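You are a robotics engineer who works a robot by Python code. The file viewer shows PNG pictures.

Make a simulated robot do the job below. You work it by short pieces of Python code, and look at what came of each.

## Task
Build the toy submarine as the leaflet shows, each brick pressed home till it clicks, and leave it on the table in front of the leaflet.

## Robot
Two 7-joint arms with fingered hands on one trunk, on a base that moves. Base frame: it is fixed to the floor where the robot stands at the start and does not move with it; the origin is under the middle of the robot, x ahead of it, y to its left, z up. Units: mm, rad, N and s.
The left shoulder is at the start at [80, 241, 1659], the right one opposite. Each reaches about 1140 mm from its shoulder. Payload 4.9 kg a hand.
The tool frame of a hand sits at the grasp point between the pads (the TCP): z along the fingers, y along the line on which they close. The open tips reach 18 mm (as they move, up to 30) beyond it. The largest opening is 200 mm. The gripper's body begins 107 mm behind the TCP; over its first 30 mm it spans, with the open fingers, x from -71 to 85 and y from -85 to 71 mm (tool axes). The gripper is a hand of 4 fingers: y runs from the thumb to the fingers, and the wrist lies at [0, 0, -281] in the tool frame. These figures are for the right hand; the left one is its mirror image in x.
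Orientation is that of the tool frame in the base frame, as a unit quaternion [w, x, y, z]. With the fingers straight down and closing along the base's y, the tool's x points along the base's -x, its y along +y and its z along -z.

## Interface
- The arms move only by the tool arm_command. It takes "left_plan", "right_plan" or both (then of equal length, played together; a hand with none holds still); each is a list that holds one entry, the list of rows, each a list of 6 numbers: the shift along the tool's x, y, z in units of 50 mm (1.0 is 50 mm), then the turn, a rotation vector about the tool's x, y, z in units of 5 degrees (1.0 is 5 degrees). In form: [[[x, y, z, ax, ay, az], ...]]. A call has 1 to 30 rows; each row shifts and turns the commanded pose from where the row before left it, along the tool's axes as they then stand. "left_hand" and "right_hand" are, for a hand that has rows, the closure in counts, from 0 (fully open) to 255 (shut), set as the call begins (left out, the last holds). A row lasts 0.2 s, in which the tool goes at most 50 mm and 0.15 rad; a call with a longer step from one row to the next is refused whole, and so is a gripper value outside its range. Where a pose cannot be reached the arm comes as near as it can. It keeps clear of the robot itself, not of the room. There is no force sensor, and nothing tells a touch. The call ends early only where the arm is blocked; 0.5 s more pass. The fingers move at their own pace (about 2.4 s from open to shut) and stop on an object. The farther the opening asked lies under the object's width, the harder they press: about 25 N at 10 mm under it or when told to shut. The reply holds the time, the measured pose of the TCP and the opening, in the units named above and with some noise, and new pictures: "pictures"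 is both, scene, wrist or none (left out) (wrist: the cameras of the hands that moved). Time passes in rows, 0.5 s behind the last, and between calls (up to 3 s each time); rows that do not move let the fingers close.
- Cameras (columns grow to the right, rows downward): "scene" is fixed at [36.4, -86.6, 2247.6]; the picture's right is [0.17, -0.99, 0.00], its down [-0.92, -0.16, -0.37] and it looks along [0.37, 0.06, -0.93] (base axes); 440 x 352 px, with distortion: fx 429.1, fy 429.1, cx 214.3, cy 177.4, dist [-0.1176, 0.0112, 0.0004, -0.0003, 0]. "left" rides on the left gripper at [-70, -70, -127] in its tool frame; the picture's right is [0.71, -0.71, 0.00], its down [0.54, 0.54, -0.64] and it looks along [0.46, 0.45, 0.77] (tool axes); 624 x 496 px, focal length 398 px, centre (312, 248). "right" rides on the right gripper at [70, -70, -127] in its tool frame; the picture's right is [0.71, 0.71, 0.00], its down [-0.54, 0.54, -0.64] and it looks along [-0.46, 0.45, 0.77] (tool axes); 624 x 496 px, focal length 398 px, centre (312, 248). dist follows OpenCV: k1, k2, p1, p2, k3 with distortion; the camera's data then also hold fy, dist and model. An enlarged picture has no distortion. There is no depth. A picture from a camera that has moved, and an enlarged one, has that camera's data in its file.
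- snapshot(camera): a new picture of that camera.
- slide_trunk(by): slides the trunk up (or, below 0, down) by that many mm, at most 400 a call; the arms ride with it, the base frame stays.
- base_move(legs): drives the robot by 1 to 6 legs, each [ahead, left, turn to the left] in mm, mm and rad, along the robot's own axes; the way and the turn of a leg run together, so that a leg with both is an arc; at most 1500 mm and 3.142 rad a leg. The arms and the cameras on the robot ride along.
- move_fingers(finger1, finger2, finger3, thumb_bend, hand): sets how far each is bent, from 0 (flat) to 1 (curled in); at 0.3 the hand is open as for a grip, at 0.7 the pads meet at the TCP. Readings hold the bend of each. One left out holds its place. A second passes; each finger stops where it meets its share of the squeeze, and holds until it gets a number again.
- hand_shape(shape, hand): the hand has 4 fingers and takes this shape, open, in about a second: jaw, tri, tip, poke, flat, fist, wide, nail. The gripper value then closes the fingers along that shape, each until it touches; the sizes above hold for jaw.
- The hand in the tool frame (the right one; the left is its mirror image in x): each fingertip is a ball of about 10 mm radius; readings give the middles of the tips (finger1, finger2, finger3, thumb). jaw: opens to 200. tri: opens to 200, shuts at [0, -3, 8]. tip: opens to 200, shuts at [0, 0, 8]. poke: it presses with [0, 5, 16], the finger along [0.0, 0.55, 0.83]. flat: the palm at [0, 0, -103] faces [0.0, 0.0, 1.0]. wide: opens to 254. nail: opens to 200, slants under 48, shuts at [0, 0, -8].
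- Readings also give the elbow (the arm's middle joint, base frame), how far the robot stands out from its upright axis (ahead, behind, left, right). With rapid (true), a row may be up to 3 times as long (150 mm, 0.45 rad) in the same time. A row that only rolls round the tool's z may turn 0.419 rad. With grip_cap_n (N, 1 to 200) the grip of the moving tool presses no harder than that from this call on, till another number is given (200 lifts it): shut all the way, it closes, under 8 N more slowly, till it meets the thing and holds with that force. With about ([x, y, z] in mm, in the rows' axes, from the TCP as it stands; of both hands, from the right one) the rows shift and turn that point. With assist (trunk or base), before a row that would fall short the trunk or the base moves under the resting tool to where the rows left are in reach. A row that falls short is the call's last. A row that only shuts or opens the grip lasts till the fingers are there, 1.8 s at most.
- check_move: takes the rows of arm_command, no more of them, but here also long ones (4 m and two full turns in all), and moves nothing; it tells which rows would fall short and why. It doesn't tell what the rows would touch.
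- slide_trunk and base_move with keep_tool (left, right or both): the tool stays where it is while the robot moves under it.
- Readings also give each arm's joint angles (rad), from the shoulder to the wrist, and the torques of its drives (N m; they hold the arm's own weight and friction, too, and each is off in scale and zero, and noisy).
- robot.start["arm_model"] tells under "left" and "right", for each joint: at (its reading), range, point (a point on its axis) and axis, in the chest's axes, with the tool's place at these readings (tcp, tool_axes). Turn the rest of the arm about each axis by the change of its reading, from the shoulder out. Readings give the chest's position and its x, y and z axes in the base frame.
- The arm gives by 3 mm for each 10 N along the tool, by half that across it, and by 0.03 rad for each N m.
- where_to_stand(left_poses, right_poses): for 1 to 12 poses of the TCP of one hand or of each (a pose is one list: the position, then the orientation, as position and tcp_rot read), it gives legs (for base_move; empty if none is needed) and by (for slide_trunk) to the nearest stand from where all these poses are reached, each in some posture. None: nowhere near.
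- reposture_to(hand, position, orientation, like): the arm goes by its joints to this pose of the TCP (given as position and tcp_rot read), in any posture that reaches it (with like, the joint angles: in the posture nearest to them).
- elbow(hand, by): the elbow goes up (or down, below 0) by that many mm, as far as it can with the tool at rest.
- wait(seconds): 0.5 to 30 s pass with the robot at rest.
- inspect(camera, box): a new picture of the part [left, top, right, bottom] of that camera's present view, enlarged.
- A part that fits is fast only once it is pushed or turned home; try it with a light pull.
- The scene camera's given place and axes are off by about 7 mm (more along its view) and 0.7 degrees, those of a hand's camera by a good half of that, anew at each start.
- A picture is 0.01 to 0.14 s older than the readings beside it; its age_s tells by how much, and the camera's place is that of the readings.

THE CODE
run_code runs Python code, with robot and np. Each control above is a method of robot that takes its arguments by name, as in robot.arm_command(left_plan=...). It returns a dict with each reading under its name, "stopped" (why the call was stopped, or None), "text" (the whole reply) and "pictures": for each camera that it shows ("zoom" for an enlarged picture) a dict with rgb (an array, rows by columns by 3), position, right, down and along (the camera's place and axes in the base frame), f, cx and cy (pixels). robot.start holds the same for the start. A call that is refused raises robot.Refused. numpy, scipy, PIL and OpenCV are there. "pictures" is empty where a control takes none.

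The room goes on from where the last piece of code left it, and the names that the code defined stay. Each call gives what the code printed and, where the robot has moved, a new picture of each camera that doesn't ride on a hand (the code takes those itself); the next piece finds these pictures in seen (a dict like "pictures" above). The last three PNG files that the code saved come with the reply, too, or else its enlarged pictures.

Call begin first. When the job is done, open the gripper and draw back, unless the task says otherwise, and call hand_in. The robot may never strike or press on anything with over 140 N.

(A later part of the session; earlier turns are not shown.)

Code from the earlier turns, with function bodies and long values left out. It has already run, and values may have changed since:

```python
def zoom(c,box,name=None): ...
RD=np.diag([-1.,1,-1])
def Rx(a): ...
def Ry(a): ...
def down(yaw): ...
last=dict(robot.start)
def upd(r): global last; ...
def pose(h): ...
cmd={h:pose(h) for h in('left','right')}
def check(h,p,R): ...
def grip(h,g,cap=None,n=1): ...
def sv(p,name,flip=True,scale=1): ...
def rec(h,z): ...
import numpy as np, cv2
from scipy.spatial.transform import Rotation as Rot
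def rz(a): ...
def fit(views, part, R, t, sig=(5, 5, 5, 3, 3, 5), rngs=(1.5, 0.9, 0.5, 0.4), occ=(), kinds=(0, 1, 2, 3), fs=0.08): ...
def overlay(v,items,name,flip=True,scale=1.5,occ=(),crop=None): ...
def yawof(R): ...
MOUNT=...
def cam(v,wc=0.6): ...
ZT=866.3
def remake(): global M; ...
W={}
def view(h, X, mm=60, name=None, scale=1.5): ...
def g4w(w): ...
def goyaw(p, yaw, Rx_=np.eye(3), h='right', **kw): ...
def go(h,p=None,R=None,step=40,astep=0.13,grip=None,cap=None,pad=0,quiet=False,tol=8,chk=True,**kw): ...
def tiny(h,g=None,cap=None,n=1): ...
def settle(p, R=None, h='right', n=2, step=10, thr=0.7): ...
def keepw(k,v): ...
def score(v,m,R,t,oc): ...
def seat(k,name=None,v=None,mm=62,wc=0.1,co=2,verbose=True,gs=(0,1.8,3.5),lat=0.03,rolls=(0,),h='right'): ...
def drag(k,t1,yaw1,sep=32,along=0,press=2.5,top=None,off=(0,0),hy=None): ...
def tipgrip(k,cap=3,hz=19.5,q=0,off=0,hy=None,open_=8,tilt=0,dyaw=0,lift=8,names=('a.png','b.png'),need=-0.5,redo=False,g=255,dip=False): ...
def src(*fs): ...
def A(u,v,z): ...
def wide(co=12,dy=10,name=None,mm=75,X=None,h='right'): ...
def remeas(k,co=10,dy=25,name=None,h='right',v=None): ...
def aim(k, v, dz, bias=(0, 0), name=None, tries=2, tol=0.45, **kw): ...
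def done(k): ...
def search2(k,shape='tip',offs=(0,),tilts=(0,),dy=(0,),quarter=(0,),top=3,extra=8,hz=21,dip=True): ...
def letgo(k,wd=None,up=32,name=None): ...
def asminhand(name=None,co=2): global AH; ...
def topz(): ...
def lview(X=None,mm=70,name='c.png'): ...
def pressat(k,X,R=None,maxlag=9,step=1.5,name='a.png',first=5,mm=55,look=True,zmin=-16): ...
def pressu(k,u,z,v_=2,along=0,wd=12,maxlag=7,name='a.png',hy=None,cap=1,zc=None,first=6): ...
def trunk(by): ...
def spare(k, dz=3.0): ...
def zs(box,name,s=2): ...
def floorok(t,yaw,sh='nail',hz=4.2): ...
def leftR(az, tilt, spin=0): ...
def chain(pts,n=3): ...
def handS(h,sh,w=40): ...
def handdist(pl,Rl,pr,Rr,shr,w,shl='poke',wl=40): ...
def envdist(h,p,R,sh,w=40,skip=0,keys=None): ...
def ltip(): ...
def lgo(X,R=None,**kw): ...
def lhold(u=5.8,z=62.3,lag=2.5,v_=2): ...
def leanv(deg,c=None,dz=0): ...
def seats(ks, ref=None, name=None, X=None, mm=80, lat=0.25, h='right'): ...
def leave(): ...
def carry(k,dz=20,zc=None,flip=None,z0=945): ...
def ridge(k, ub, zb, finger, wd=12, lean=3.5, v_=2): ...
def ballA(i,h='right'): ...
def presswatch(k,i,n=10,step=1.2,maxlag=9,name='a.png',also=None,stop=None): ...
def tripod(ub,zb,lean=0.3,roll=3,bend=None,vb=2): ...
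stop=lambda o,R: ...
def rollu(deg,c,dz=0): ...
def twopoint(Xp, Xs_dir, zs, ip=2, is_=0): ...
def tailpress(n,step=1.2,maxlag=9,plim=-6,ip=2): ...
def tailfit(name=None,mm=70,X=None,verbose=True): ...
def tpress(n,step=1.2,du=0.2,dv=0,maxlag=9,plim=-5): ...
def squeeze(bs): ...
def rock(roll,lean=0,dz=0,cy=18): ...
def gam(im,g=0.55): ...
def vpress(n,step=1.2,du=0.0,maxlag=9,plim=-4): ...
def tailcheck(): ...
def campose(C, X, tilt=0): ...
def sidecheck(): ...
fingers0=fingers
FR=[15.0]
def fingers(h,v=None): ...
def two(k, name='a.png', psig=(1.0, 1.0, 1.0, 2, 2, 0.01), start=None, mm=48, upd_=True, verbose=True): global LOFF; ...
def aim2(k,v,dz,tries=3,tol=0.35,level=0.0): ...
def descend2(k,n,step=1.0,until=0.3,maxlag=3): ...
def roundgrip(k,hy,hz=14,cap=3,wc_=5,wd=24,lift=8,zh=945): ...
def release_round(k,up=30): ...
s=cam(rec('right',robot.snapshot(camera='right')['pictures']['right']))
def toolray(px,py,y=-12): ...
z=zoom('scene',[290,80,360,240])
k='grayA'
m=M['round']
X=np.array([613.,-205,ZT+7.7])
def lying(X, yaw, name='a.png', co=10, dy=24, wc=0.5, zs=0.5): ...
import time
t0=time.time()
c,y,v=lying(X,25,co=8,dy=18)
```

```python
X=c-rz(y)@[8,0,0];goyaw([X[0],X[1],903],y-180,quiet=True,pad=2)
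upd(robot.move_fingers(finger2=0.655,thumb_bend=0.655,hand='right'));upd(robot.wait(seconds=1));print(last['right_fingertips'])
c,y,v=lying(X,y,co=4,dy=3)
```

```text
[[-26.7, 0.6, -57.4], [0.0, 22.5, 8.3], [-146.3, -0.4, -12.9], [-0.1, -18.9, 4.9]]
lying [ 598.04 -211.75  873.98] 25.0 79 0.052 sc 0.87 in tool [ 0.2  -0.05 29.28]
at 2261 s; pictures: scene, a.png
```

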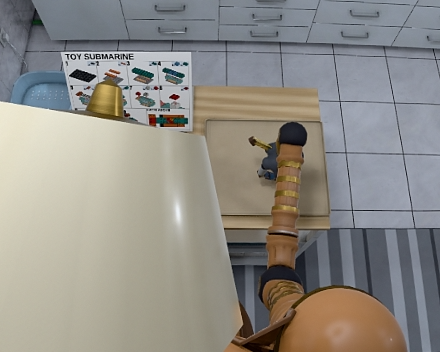

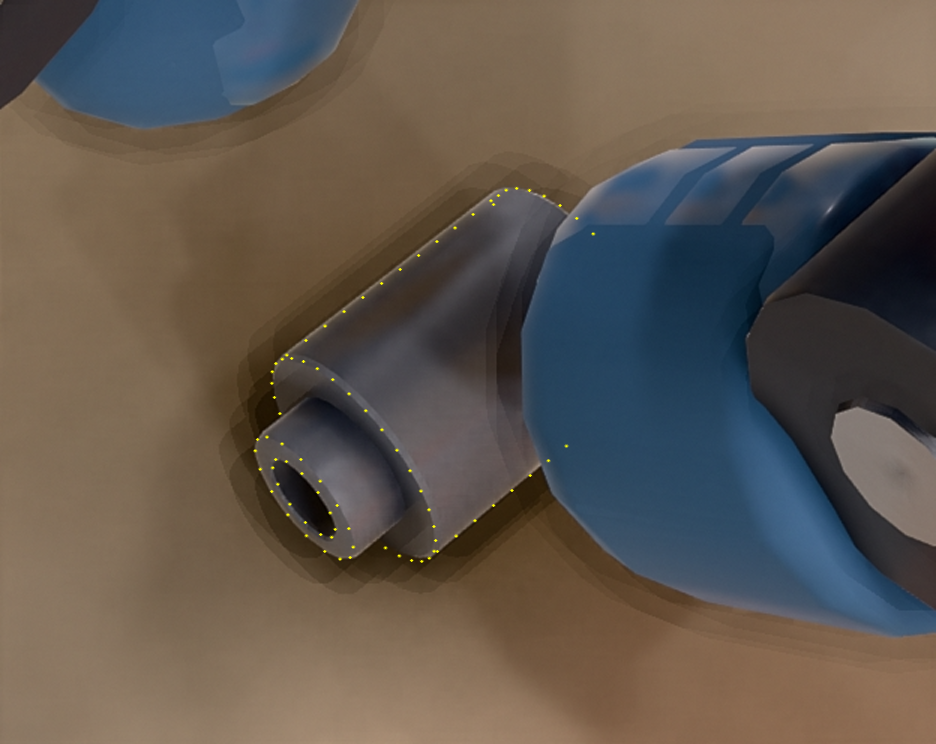

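```python
go('right',cmd['right'][0]+[0,0,25],quiet=True);print(last['right_fingertips'],last['right_bend'])
for b in(0.5,0.58,0.64,0.66):
    upd(robot.move_fingers(finger2=b,thumb_bend=b,hand='right'));upd(robot.wait(seconds=1.5));print(b,last['right_fingertips'],last['right_bend'])
lview(cmd['right'][0],70)
```

```text
[[-26.7, 0.6, -57.4], [0.0, 22.5, 8.3], [-146.3, -0.4, -12.9], [-0.1, -18.9, 4.9]] [1.0, 0.65, 0.0, 0.66]
0.5 [[-26.7, 0.6, -57.4], [-0.1, 59.1, 7.6], [-146.3, -0.4, -12.9], [-0.4, -59.1, 7.9]] [1.0, 0.5, 0.0, 0.5]
0.58 [[-26.7, 0.6, -57.4], [-0.3, 43.6, 8.4], [-146.3, -0.4, -12.9], [0.1, -43.2, 8.0]] [1.0, 0.57, 0.0, 0.57]
0.64 [[-26.7, 0.6, -57.4], [-0.2, 25.0, 8.1], [-146.3, -0.4, -12.9], [0.4, -20.4, 4.8]] [1.0, 0.64, 0.0, 0.65]
0.66 [[-26.7, 0.6, -57.4], [0.0, 20.2, 8.7], [-146.3, -0.4, -12.9], [-0.4, -16.4, 5.0]] [1.0, 0.66, 0.0, 0.67]
at 2272 s; pictures: scene, c.png
```

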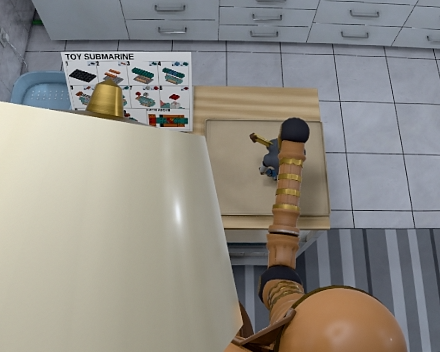

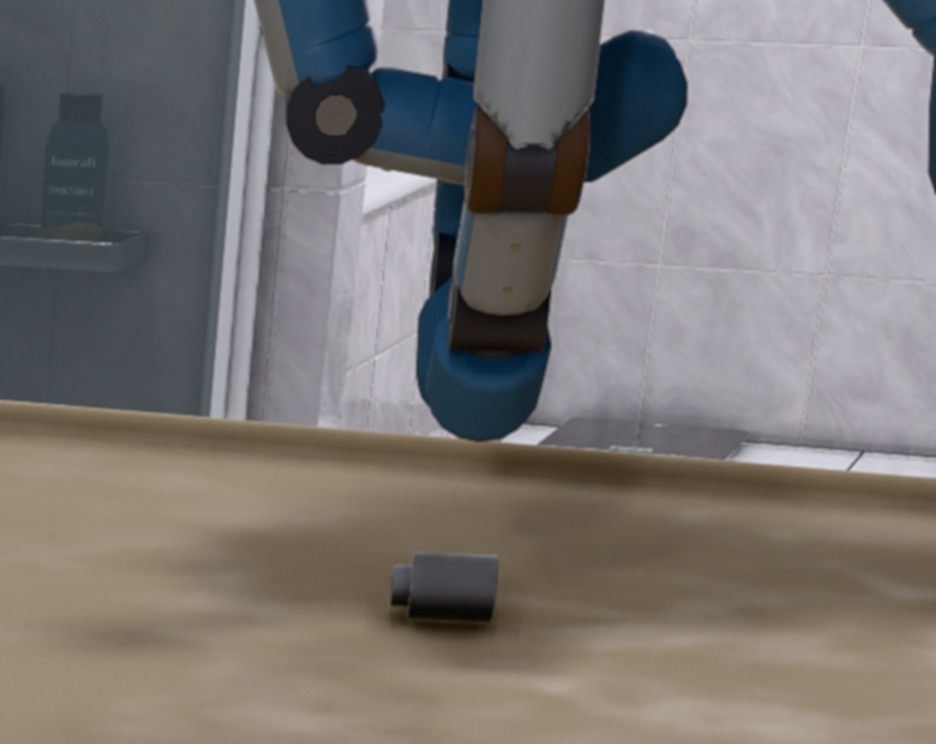

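```python
go('right',cmd['right'][0]*[1,1,0]+[0,0,975],quiet=True)
upd(robot.move_fingers(finger2=0.4,thumb_bend=0.0,hand='right'));upd(robot.wait(seconds=2))
upd(robot.move_fingers(finger1=0.45,finger3=0.45,hand='right'));upd(robot.wait(seconds=5));print(last['right_fingertips'],last['right_bend'])
upd(robot.move_fingers(finger2=1.0,hand='right'));upd(robot.wait(seconds=7));print(last['right_fingertips'],last['right_bend'])
for b in(0.6,0.655):
    upd(robot.move_fingers(finger1=b,finger3=b,hand='right'));upd(robot.wait(seconds=2));print(b,last['right_fingertips'],last['right_bend'])
lview(cmd['right'][0]+[0,0,30],110)
```

```text
[[71.4, -0.7, 7.9], [-0.2, 84.8, 7.1], [-72.4, -0.2, 7.9], [-0.1, -141.7, -12.9]] [0.45, 0.4, 0.45, 0.0]
[[71.4, -0.7, 7.9], [0.4, -25.2, -57.7], [-72.4, -0.2, 7.9], [-0.1, -141.7, -12.9]] [0.45, 1.0, 0.45, 0.0]
0.6 [[34.8, 0.1, 7.8], [0.4, -25.2, -57.7], [-34.5, -0.6, 8.2], [-0.1, -141.7, -12.9]] [0.6, 1.0, 0.6, 0.0]
0.655 [[22.1, 0.1, 9.0], [0.4, -25.2, -57.7], [-23.3, -0.1, 7.8], [-0.1, -141.7, -12.9]] [0.65, 1.0, 0.65, 0.0]
at 2297 s; pictures: scene, c.png
```

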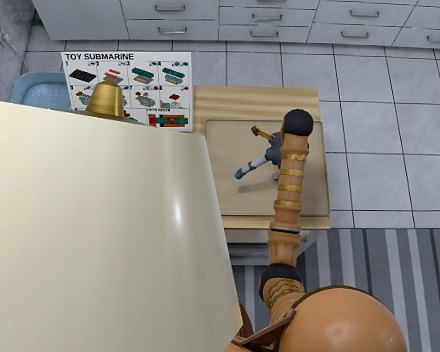

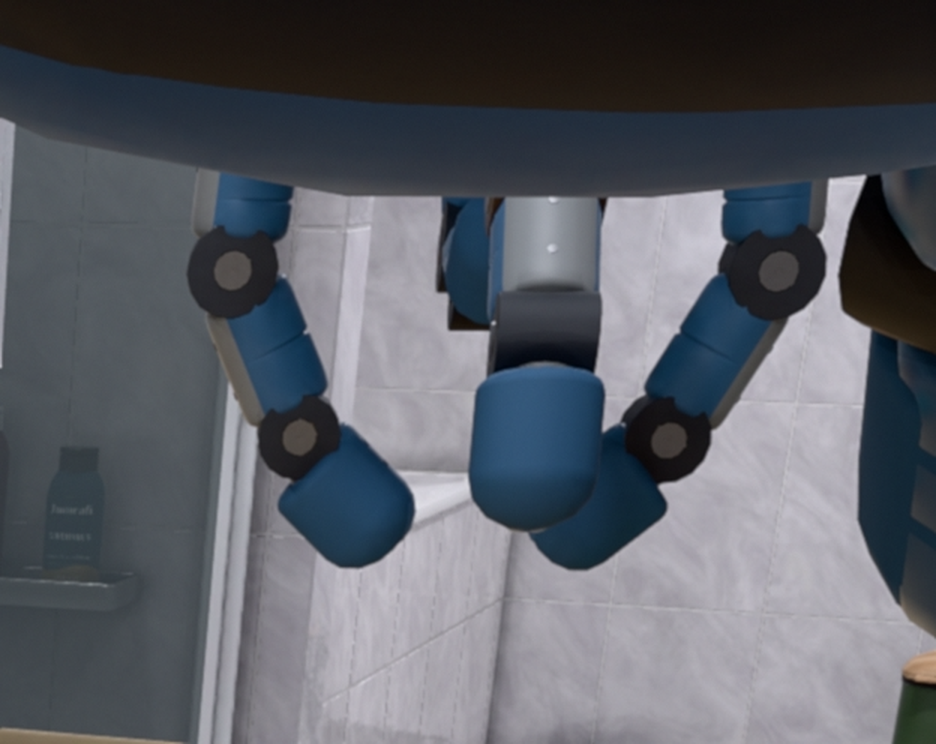

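```python
goyaw([c[0],c[1],915],y-90,quiet=True);trunk(-80);goyaw([c[0],c[1],903],y-90,quiet=True,pad=2,cap=4)
def fingers(h,v=None):
    F=[(c_[0],c_[1],c_[2],FR[0] if i%3==2 else max(FR[0],13.5)) for i,c_ in enumerate(fingers0(h,v))]
    return F
def lying(X,yaw,name='a.png',co=3,dy=3,wc=0.5,zs=0.5,R0=None,rs=.3):
    v=cam(view('right',X,30),wc);F=fingers('right',v);oc=F[:3]+F[6:9];best=None
    for d in (np.arange(-dy,dy+.1,3) if dy else [0]):
        Rr=rz(yaw+d)@Ry(90) if R0 is None else R0;t0=X-Rr[:,2]*9.6
        for a in np.arange(-co,co+.1,1.0):
            for b in np.arange(-co,co+.1,1.0):
                s=score(v,m,Rr,t0+[a,b,0],oc)
                if best is None or s>best[0]:best=(s,Rr,t0+[a,b,0])
    R,t,i=fit([v],m,best[1],best[2],sig=(3,3,zs,rs,rs,5),occ=oc,rngs=(2,1.5,1,.6,.4));c=t+R[:,2]*9.6;y=np.degrees(np.arctan2(R[1,2],R[0,2]))
    v['ct']=v['R0'].T@(c-v['P0']);v['at']=v['R0'].T@R[:,2]
    print('brick',c,'az %.1f el %.1f'%(y,np.degrees(np.arcsin(R[2,2]))),i['n'],i['med'],'sc %.2f'%score(v,m,R,t,oc),'in tool',v['ct'],v['at'])
    if name:overlay(v,[(m,R,t)],name,occ=oc)
    v['fit']=(R,t);return c,y,v
c,y,v=lying(c,y)
R=down(y-90);p=cmd['right'][0]+cmd['right'][1]@v['ct']+[0,0,18.8-7.7];settle(p+[0,0,6],R);c,y,v=lying(c,y,co=1,dy=0,wc=0.2)
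p=cmd['right'][0]+R@(v['ct']+[0,1.0,-11.0]);go('right',p,step=3,pad=1,quiet=True);c,y,v=lying(c,y,co=1,dy=0,wc=0);print(pose('right')[0],p);lview(c+[0,0,8],40)
```

```text
left [0.  0.6 0.5] right [0.16 0.55 0.  ] chest [-26.4, 1.7, 1538.9] [-0.653, -0.546, 1.239, 2.114, 0.951, -1.735, -1.955] [0.105, 0.209, -0.187, 1.646, 0.044, -1.871, -0.344]
brick [ 599.28 -211.7   873.93] az 26.0 el 0.1 70 0.057 sc 0.79 in tool [-0.41  1.21 28.32] [ 0.02  1.   -0.  ]
brick [ 598.77 -211.75  873.88] az 25.8 el 0.1 82 0.074 sc 0.86 in tool [-0.22 -0.92 18.08] [-0.  1. -0.]
brick [ 598.56 -211.43  873.78] az 26.1 el 0.1 83 0.055 sc 0.91 in tool [ 0.54 -0.49 11.91] [ 0.01  1.   -0.  ]
[ 599.  -212.1  886. ] [ 599.48 -211.77  884.71]
at 2305 s; pictures: scene, a.png, c.png
```

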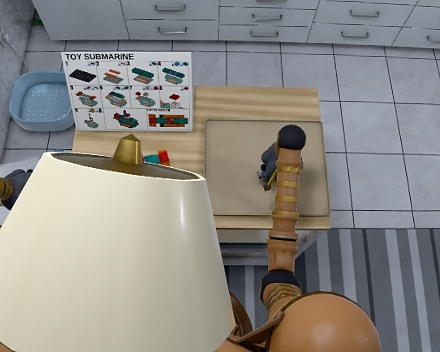

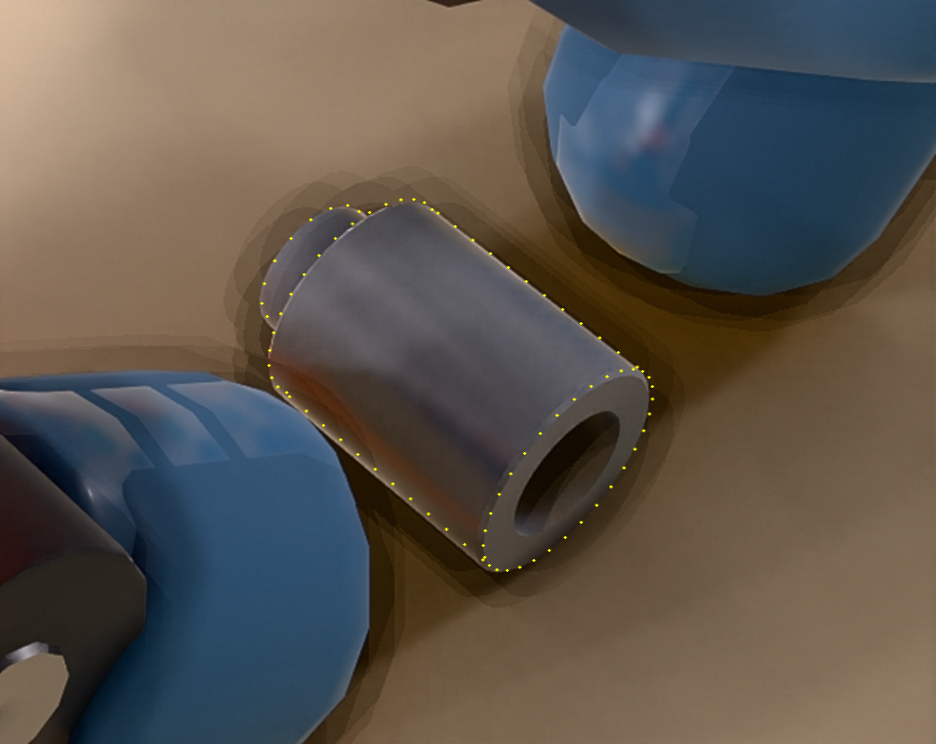

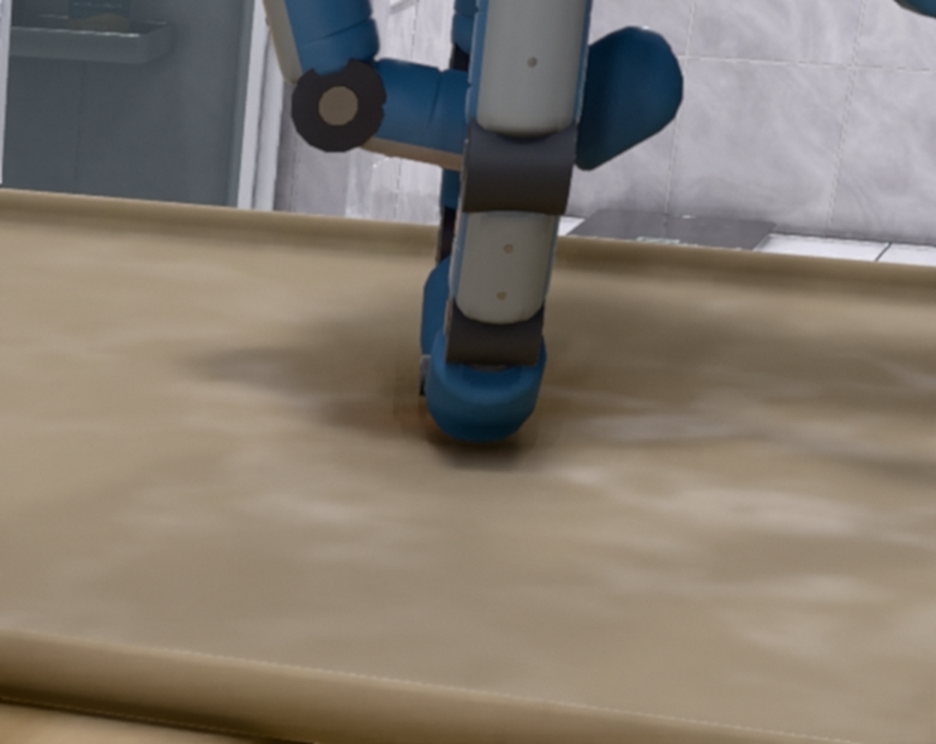

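```python
def pinch(b,wait=1.5):
    upd(robot.move_fingers(finger1=b,finger3=b,hand='right'))
    if wait:upd(robot.wait(seconds=wait))
    print('t %.1f'%last['time_s'],last['right_fingertips'][0],last['right_fingertips'][2],last['right_bend'],pose('right')[0])
go('right',cmd['right'][0]+[0,0,0.5],quiet=True,cap=4)
pinch(0.73,2.0);c,y,v=lying(c,y,co=2,dy=0,wc=0,name='a.png')
go('right',cmd['right'][0]+[0,0,4],step=3,quiet=True,pad=1);c,y,v=lying(cmd['right'][0]+cmd['right'][1]@v['ct'],y,co=1,dy=0,wc=0,zs=3,rs=3,name='b.png')
upd(robot.wait(seconds=3));c,y,v=lying(cmd['right'][0]+cmd['right'][1]@v['ct'],y,co=1,dy=0,wc=0,zs=3,rs=3,name='b.png');print(last['right_fingertips'])
```

```text
t 2308.2 [16.0, 0.2, 8.1] [-16.7, -0.6, 9.2] [0.67, 1.0, 0.67, 0.0] [ 599.1 -212.1  886.1]
brick [ 599.21 -212.51  873.68] az 27.1 el 0.0 69 0.051 sc 0.89 in tool [-0.67 -0.52 12.17] [ 0.02  1.   -0.  ]
brick [ 599.85 -212.47  877.14] az 26.9 el -0.0 69 0.044 sc 0.90 in tool [-0.76 -0.38 12.54] [ 0.02  1.   -0.  ]
brick [ 599.98 -212.41  877.05] az 27.0 el -0.2 69 0.054 sc 0.91 in tool [-0.8  -0.34 12.62] [0.02 1.   0.  ]
[[16.0, 0.2, 8.1], [0.4, -25.2, -57.7], [-16.7, -0.6, 9.2], [-0.1, -141.7, -12.9]]
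at 2312 s; pictures: scene, a.png, b.png
```

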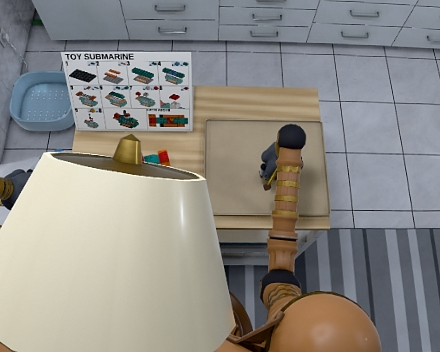

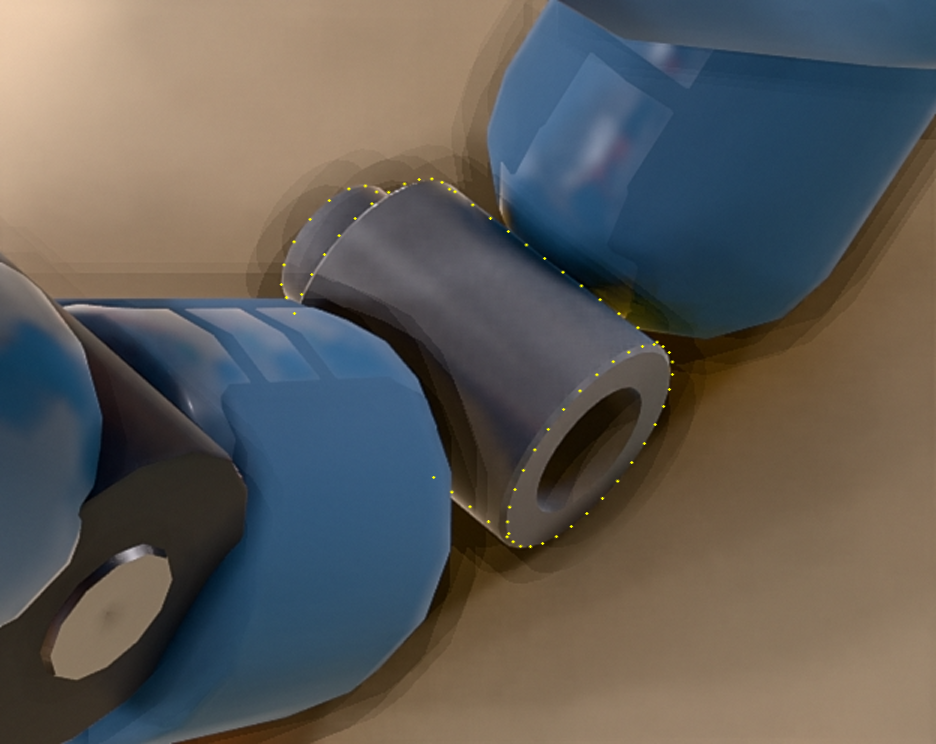

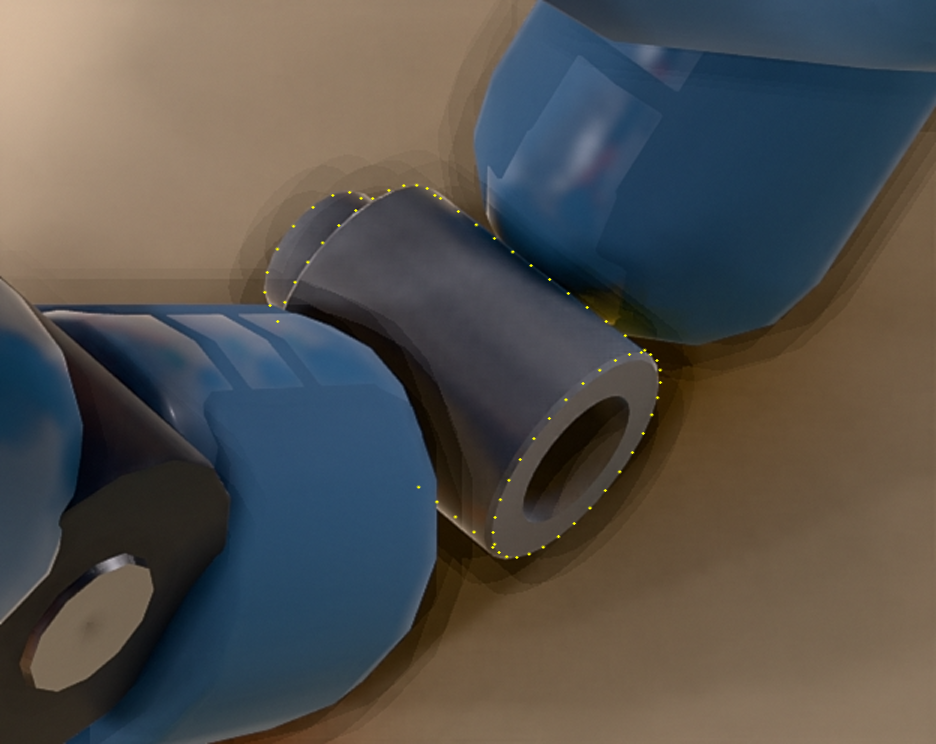

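```python
D=np.array([626.,-321]);z=cmd['right'][0][2]+1.5
goyaw([D[0],D[1],z],11,quiet=True,step=14,astep=0.1,pad=1)
c,y,v=lying(cmd['right'][0]+cmd['right'][1]@v['ct'],101,co=1,dy=0,wc=0,zs=3,rs=3,name='a.png');print(last['right_joint angles'])
for a in(42,-46):
    R=down(11)@Rx(a);check('right',np.r_[D,ZT+14]-R@[0,0,8],R)
```

```text
brick [ 628.   -320.65  877.94] az 101.8 el -0.7 68 0.034 sc 0.88 in tool [-0.76 -0.37 12.55] [0.01 1.   0.01]
[0.333, 0.279, -0.248, 1.499, 0.065, -1.789, -1.847]
every row is in reach
right fingertips at the last pose, as now bent (base frame): [[610.0, -324.0, 880.0], [622.0, -297.0, 946.0], [643.0, -318.0, 880.0], [644.0, -411.0, 991.0]]
every row is in reach
right fingertips at the last pose, as now bent (base frame): [[610.0, -324.0, 880.0], [639.0, -384.0, 907.0], [643.0, -317.0, 880.0], [648.0, -432.0, 793.0]]
at 2315 s; pictures: scene, a.png
```

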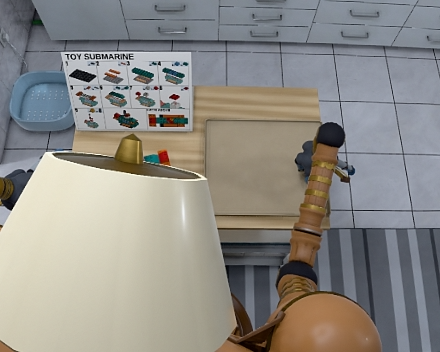

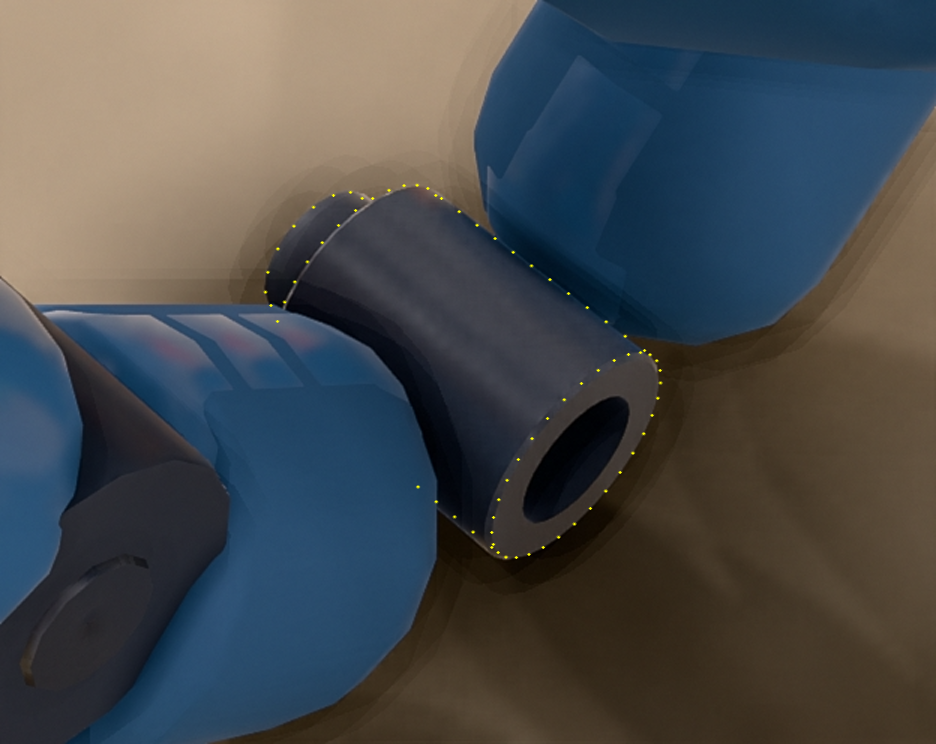

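```python
go('right',cmd['right'][0]+[0,0,874.0-c[2]],step=3,quiet=True,pad=1)
pinch(0.652,1.0)
c,y,v=lying(cmd['right'][0]+cmd['right'][1]@v['ct'],101,co=2,dy=3,wc=0.2,name='a.png')
go('right',cmd['right'][0]+[0,0,22],step=8,quiet=True)
def ptilt(Xp,hy,a,a0=None,step=7.5,**kw):
    # pinch centre (tool [0,0,8.4]) at Xp, hand tilted by a about the closing axis
    p0,R0=cmd['right'];X0=p0+R0@[0,0,8.4];R1=down(hy)@Rx(a);rv=Rot.from_matrix(R0.T@R1).as_rotvec();n=max(1,int(np.ceil(np.degrees(np.linalg.norm(rv))/step)),int(np.ceil(np.linalg.norm(Xp-X0)/15)));rows=[];pp,Rp=p0,R0
    for i in range(1,n+1):
        R=R0@Rot.from_rotvec(rv*i/n).as_matrix();p=X0+(Xp-X0)*i/n-R@[0,0,8.4]
        rows.append(list(np.r_[Rp.T@(p-pp)/50,np.degrees(Rot.from_matrix(Rp.T@R).as_rotvec())/5]));pp,Rp=p,R
    rows.append([0.]*6);t=robot.check_move(right_plan=[rows])['text'];assert 'every row is in reach' in t,t
    r=upd(robot.arm_command(right_plan=[rows],**kw));assert not r.get('stopped') and 'short' not in r['text'],r['text']
    cmd['right']=(pp,Rp);pm,Rm=pose('right');print('pinch at',pm+Rm@[0,0,8.4],'err',(pm-pp).round(1),np.degrees(Rot.from_matrix(Rm@Rp.T).as_rotvec()).round(2),last['right_joint angles'])
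ax=rz(y)@[1,0,0];ptilt(c+ax*4.9+[0,0,22],y-90,42)
c,y,v=lying(c,y,co=2,dy=3,wc=0.3,name='b.png');lview(c+[0,0,40],110)
```

```text
t 2318.2 [22.2, -0.4, 8.4] [-22.1, 0.3, 9.0] [0.65, 1.0, 0.65, 0.0] [ 627.5 -320.5  886.8]
brick [ 628.02 -322.14  873.94] az 101.2 el 0.0 83 0.059 sc 0.87 in tool [-0.47 -1.33 12.82] [ 0.01  1.   -0.  ]
pinch at [ 628.37 -318.52  895.56] err [ 1.3 -1.2 -0.4] [-0.05  0.05 -0.16] [0.178, 0.215, -0.473, 1.457, -0.632, -1.71, -1.56]
brick [ 627.17 -321.8   873.9 ] az 101.1 el -0.0 72 0.056 sc 0.86 in tool [ 1.8  11.58 27.46] [ 0.    0.74 -0.67]
at 2321 s; pictures: scene, a.png, b.png, c.png
```

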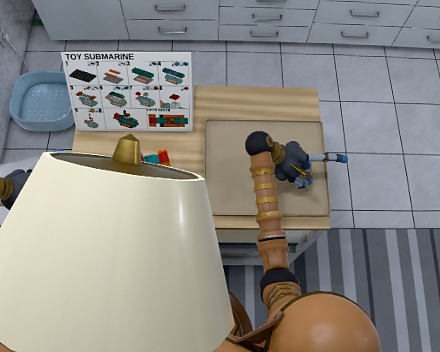

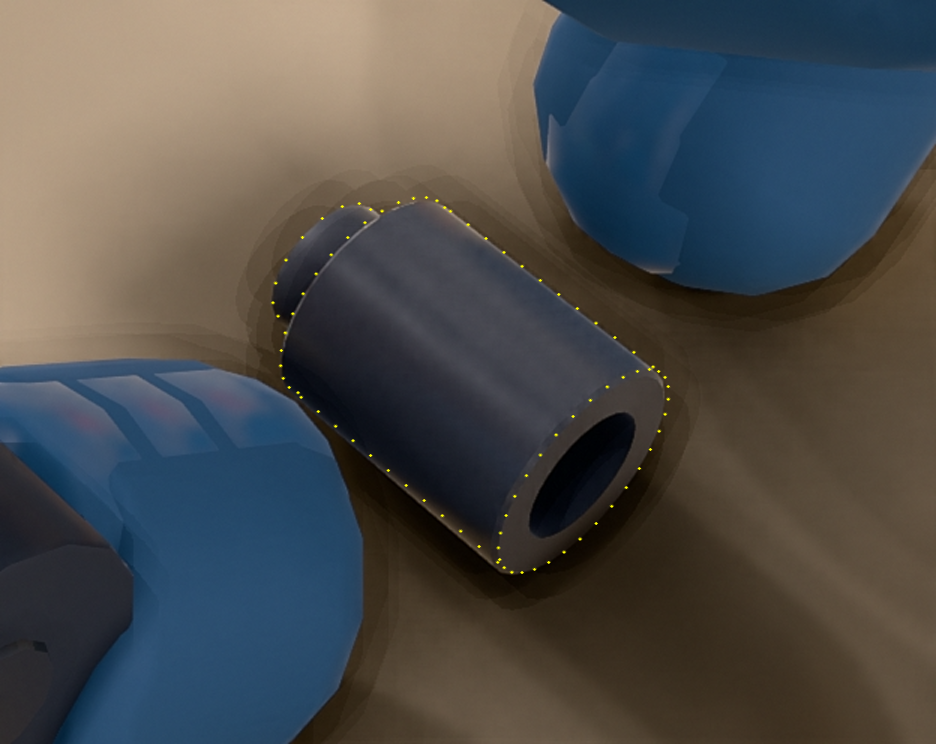

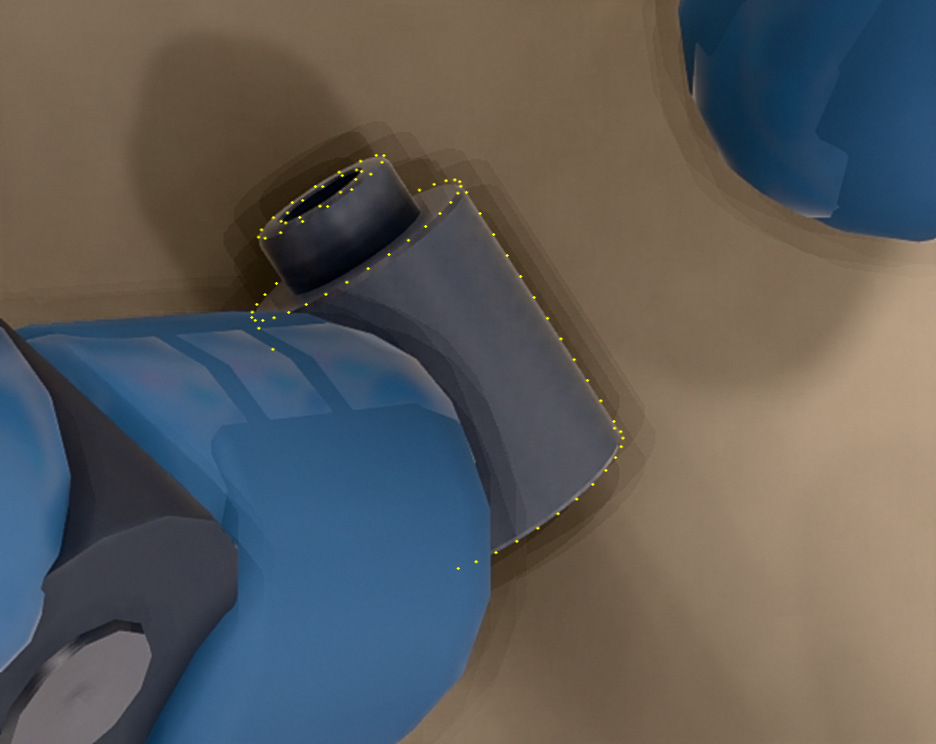

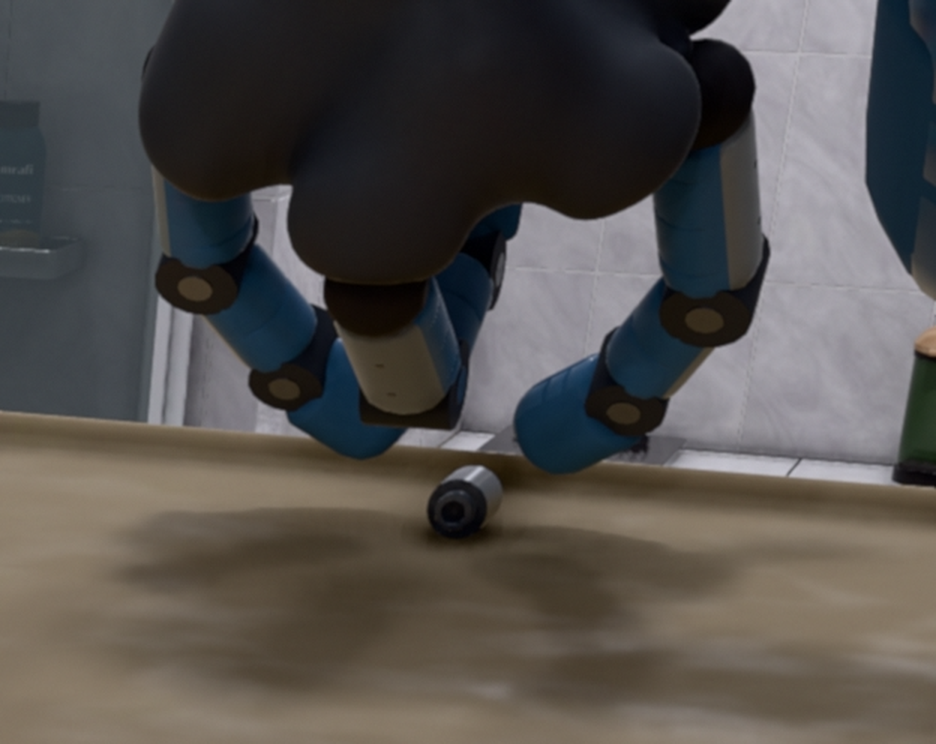

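```python
def todes(v,up):
    p,R=cmd['right'];ax=rz(y)@[1,0,0];des=np.array([0,0,8.4])-R.T@(ax*4.7+[0,0,up]);return p+R@(v['ct']-des)
go('right',todes(v,9),step=6,quiet=True,pad=1);c,y,v=lying(c,y,co=1,dy=0,wc=0.2,name=None)
go('right',todes(v,4.6),step=3,quiet=True,pad=1);c,y,v=lying(c,y,co=1,dy=0,wc=0.1,name='a.png');print('to go',todes(v,4.6)-cmd['right'][0],'lag',pose('right')[0]-cmd['right'][0])
d=todes(v,4.6)-cmd['right'][0]
if abs(d[:2]).max()>0.7:go('right',cmd['right'][0]+d*[.8,.8,0],quiet=True,pad=1);c,y,v=lying(c,y,co=1,dy=0,wc=0.1,name='a.png')
pinch(0.73,2.0);c,y,v=lying(c,y,co=2,dy=0,wc=0,name='a.png')
go('right',cmd['right'][0]+[0,0,4],step=3,quiet=True,pad=1);c,y,v=lying(cmd['right'][0]+cmd['right'][1]@v['ct'],y,co=1,dy=0,wc=0,zs=3,rs=3,name='b.png');lview(c+[0,0,10],50)
```

```text
brick [ 626.66 -321.92  873.99] az 101.2 el 0.0 94 0.063 sc 0.90 in tool [-0.18  3.25 18.42] [ 0.    0.75 -0.67]
brick [ 626.22 -320.45  873.99] az 101.5 el 0.0 96 0.069 sc 0.91 in tool [-1.01 -0.39 15.01] [ 0.01  0.75 -0.67]
to go [ 0.97  0.18 -0.05] lag [-1.11  1.1   1.25]
brick [ 626.64 -320.73  874.02] az 102.9 el 0.0 72 0.123 sc 0.65 in tool [ 0.43  0.24 14.21] [ 0.03  0.75 -0.67]
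t 2325.8 [15.0, -0.7, 8.9] [-15.1, 0.1, 8.7] [0.67, 1.0, 0.68, 0.0] [ 625.3 -311.4  884.7]
brick [ 627.19 -321.99  874.06] az 102.6 el 0.0 78 0.06 sc 0.94 in tool [ 0.11 -0.58 15.18] [ 0.03  0.75 -0.67]
brick [ 627.76 -321.91  877.29] az 102.8 el 0.8 78 0.05 sc 0.90 in tool [ 0.05 -0.41 15.44] [ 0.03  0.74 -0.68]
at 2327 s; pictures: scene, a.png, b.png, c.png
```

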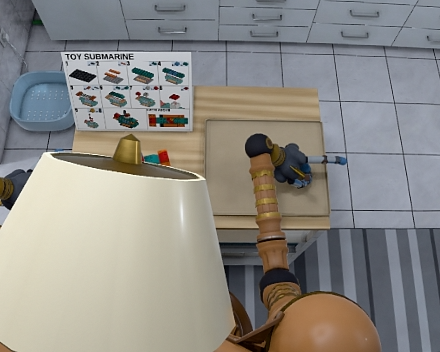

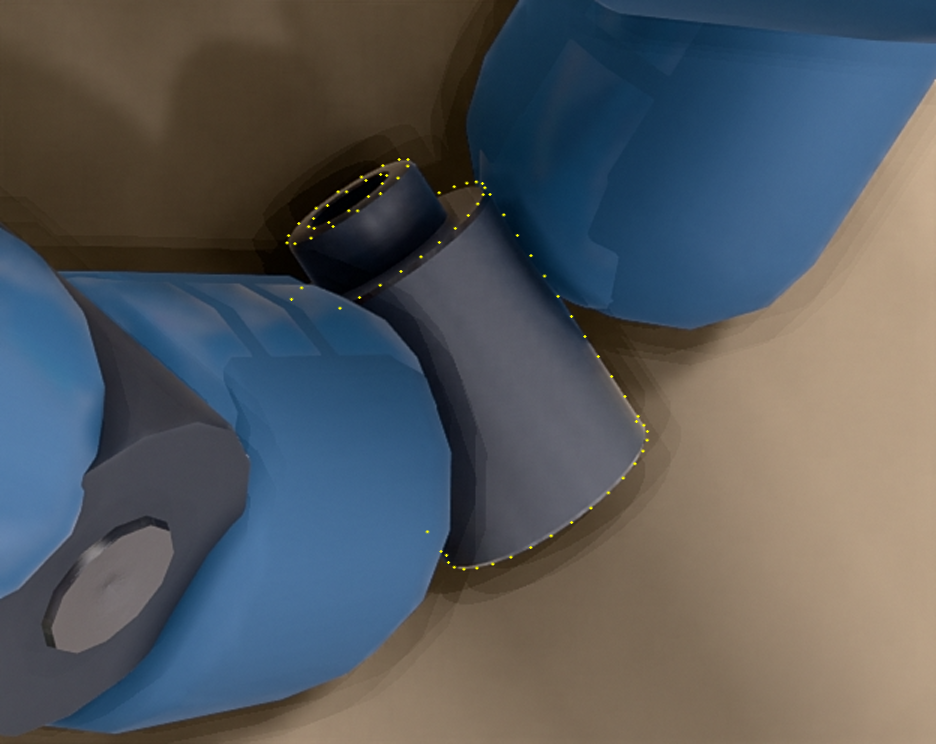

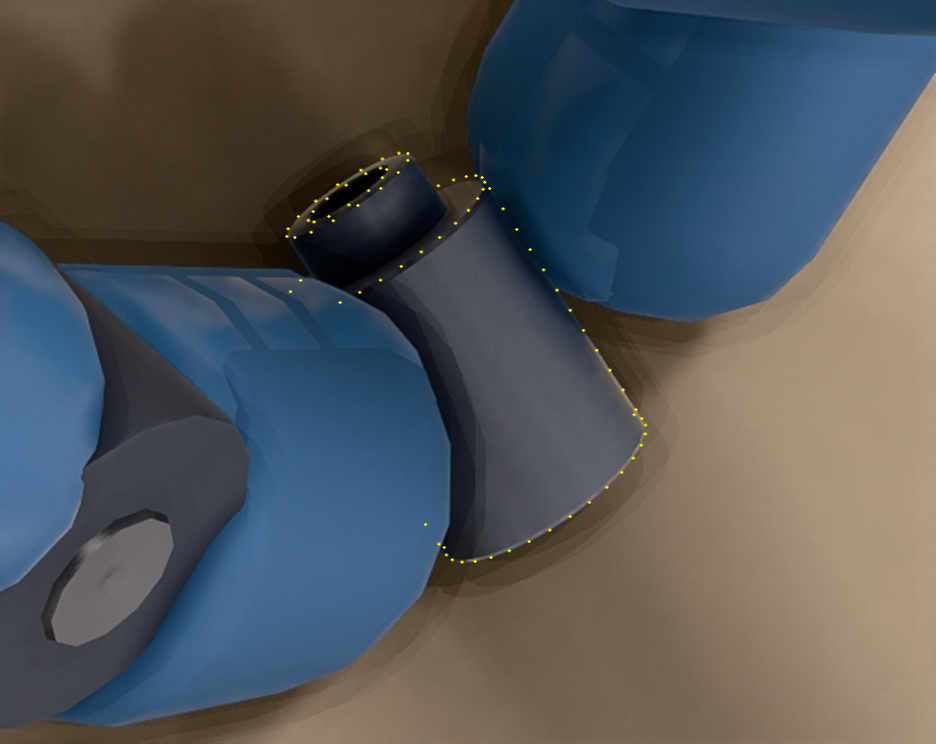

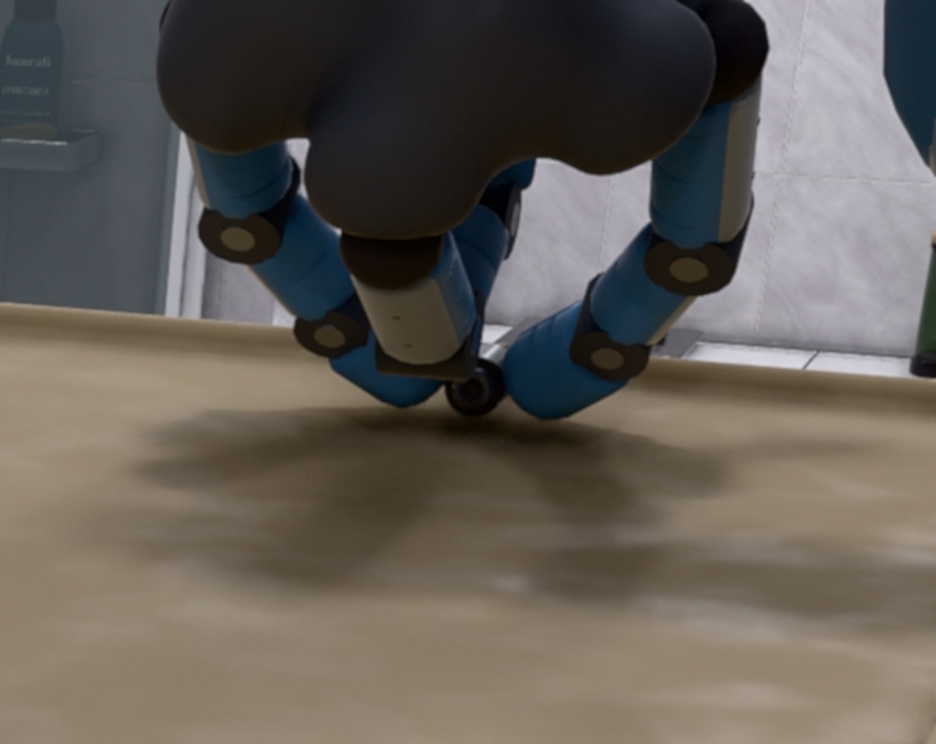

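```python
p,R=cmd['right'];Xp=p+R@[0,0,8.4];hy=yawof((R@Rx(-42))@RD);Rh=v['R0'].T@v['fit'][0];ct=v['ct'];print(hy)
ptilt(np.r_[Xp[:2],ZT+23],hy,42);ptilt(np.r_[Xp[:2]+rz(101)[:2,0]*-3,ZT+23],hy,-47,step=6)
p,R=cmd['right'];c,y2,v=lying(p+R@ct,0,co=1,dy=0,wc=0,zs=3,rs=3,R0=R@Rh,name='a.png');lview(c+[0,0,10],50);print(last['right_fingertips'])
```

```text
11.20706973858759
pinch at [ 624.26 -316.68  889.12] err [-1.8 -0.1 -0.1] [ 0.3   0.24 -0.1 ] [0.176, 0.208, -0.471, 1.452, -0.63, -1.7, -1.553]
pinch at [ 626.99 -320.26  889.99] err [ 0.4 -0.8  0.7] [ 0.16 -0.04  0.16] [0.443, 0.552, -0.003, 0.864, 0.672, -1.915, -2.136]
brick [ 627.36 -313.16  884.47] az 162.7 el 88.5 75 0.059 sc 0.94 in tool [-0.44  0.08 16.83] [ 0.02  0.74 -0.67]
[[15.0, -0.7, 8.9], [0.4, -25.2, -57.7], [-15.1, 0.1, 8.7], [-0.1, -141.7, -12.9]]
at 2331 s; pictures: scene, a.png, c.png
```

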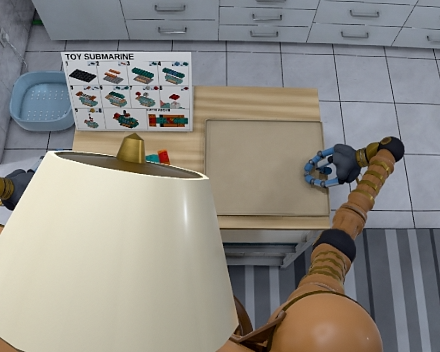

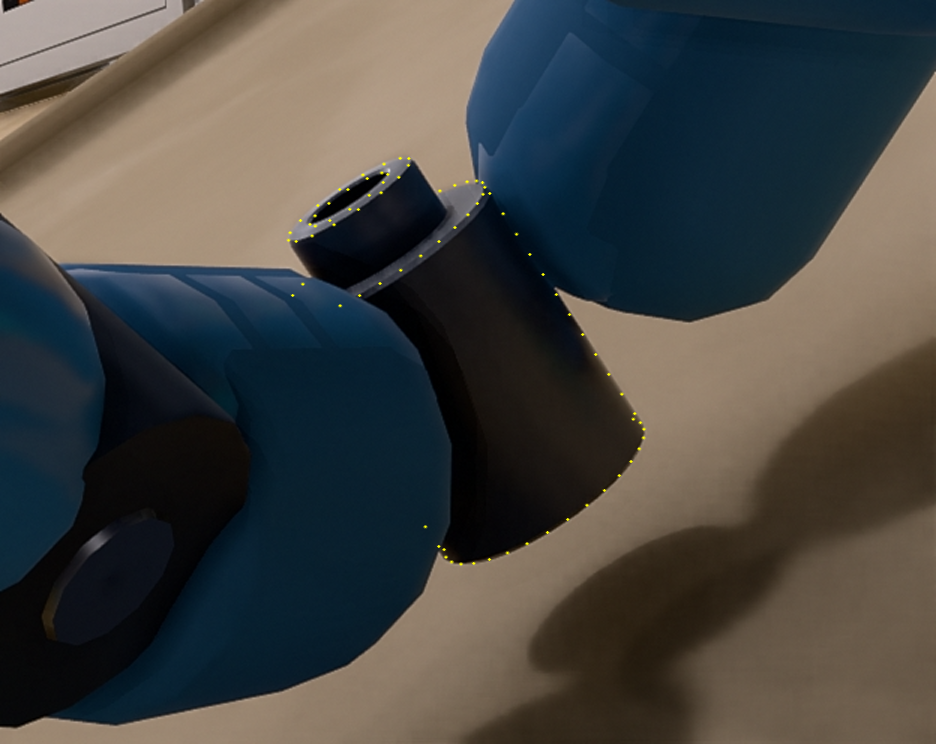

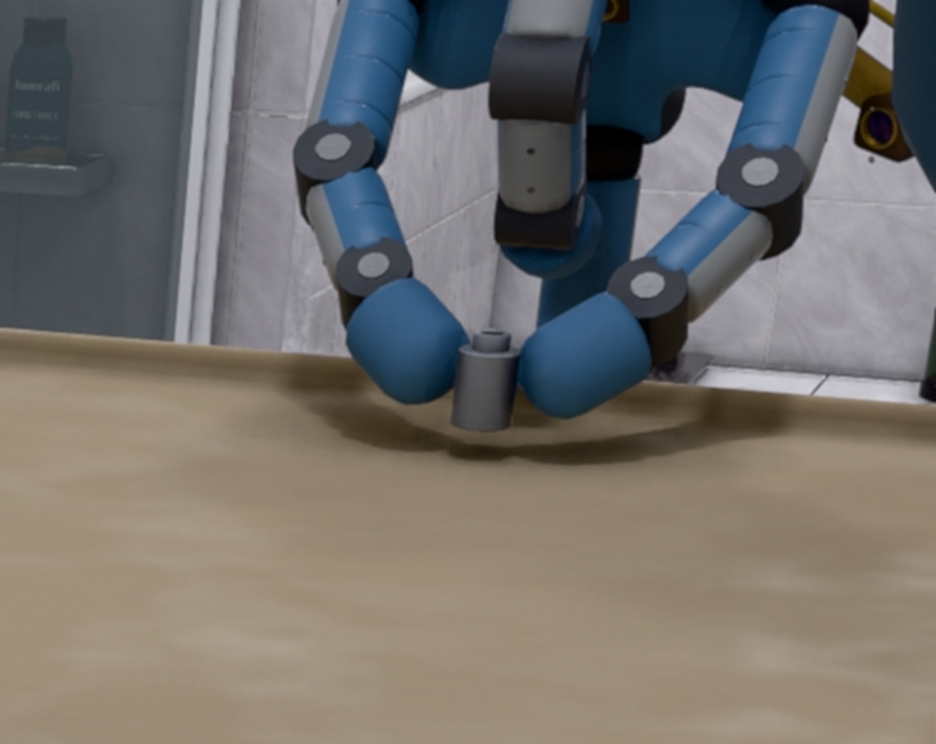

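```python
go('right',cmd['right'][0]+[0,0,-7],step=3,quiet=True,pad=1);p,R=cmd['right'];c,y2,v=lying(p+R@v['ct'],0,co=1,dy=0,wc=0,zs=1,rs=3,R0=R@Rh,name=None)
go('right',cmd['right'][0]+[0,0,ZT+9.6-c[2]-0.5],step=2,quiet=True,pad=2);p,R=cmd['right'];c,y2,v=lying(p+R@v['ct'],0,co=1,dy=0,wc=0,zs=1,rs=3,R0=R@Rh,name=None);print(pose('right')[0]-p)
pinch(0.64,1.5);c,y2,v=lying(c,0,co=2,dy=0,wc=0,zs=1,rs=1,R0=np.eye(3),name='a.png')
go('right',cmd['right'][0]+[0,0,45],step=8,quiet=True);p,R=cmd['right'];ptilt(p+R@[0,0,8.4]+[0,0,15],hy,0)
W[k]['t']=np.r_[c[:2],ZT];W[k]['R']=np.eye(3);lview(c+[0,0,10],50)
```

```text
brick [ 627.08 -313.31  876.58] az 158.4 el 88.4 78 0.06 sc 0.93 in tool [-0.18 -0.13 16.38] [ 0.02  0.74 -0.67]
brick [ 625.36 -314.28  874.94] az 101.3 el 87.8 78 0.09 sc 0.90 in tool [ 0.23 -0.52 15.65] [-0.    0.76 -0.65]
[-0.44  0.64 -0.75]
t 2335.0 [24.8, -0.8, 8.7] [-25.0, 0.2, 8.0] [0.64, 1.0, 0.64, 0.0] [ 627.5 -324.8  886.2]
brick [ 625.32 -314.62  874.56] az -90.8 el 89.5 96 0.046 sc 0.95 in tool [ 0.41 -1.12 15.72] [ 0.    0.73 -0.69]
pinch at [ 628.6  -319.83  942.1 ] err [ 1.9 -0.3  1. ] [-0.23 -0.02  0.04] [0.464, 0.319, -0.417, 1.613, 0.131, -1.92, -1.789]
at 2339 s; pictures: scene, a.png, c.png
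```

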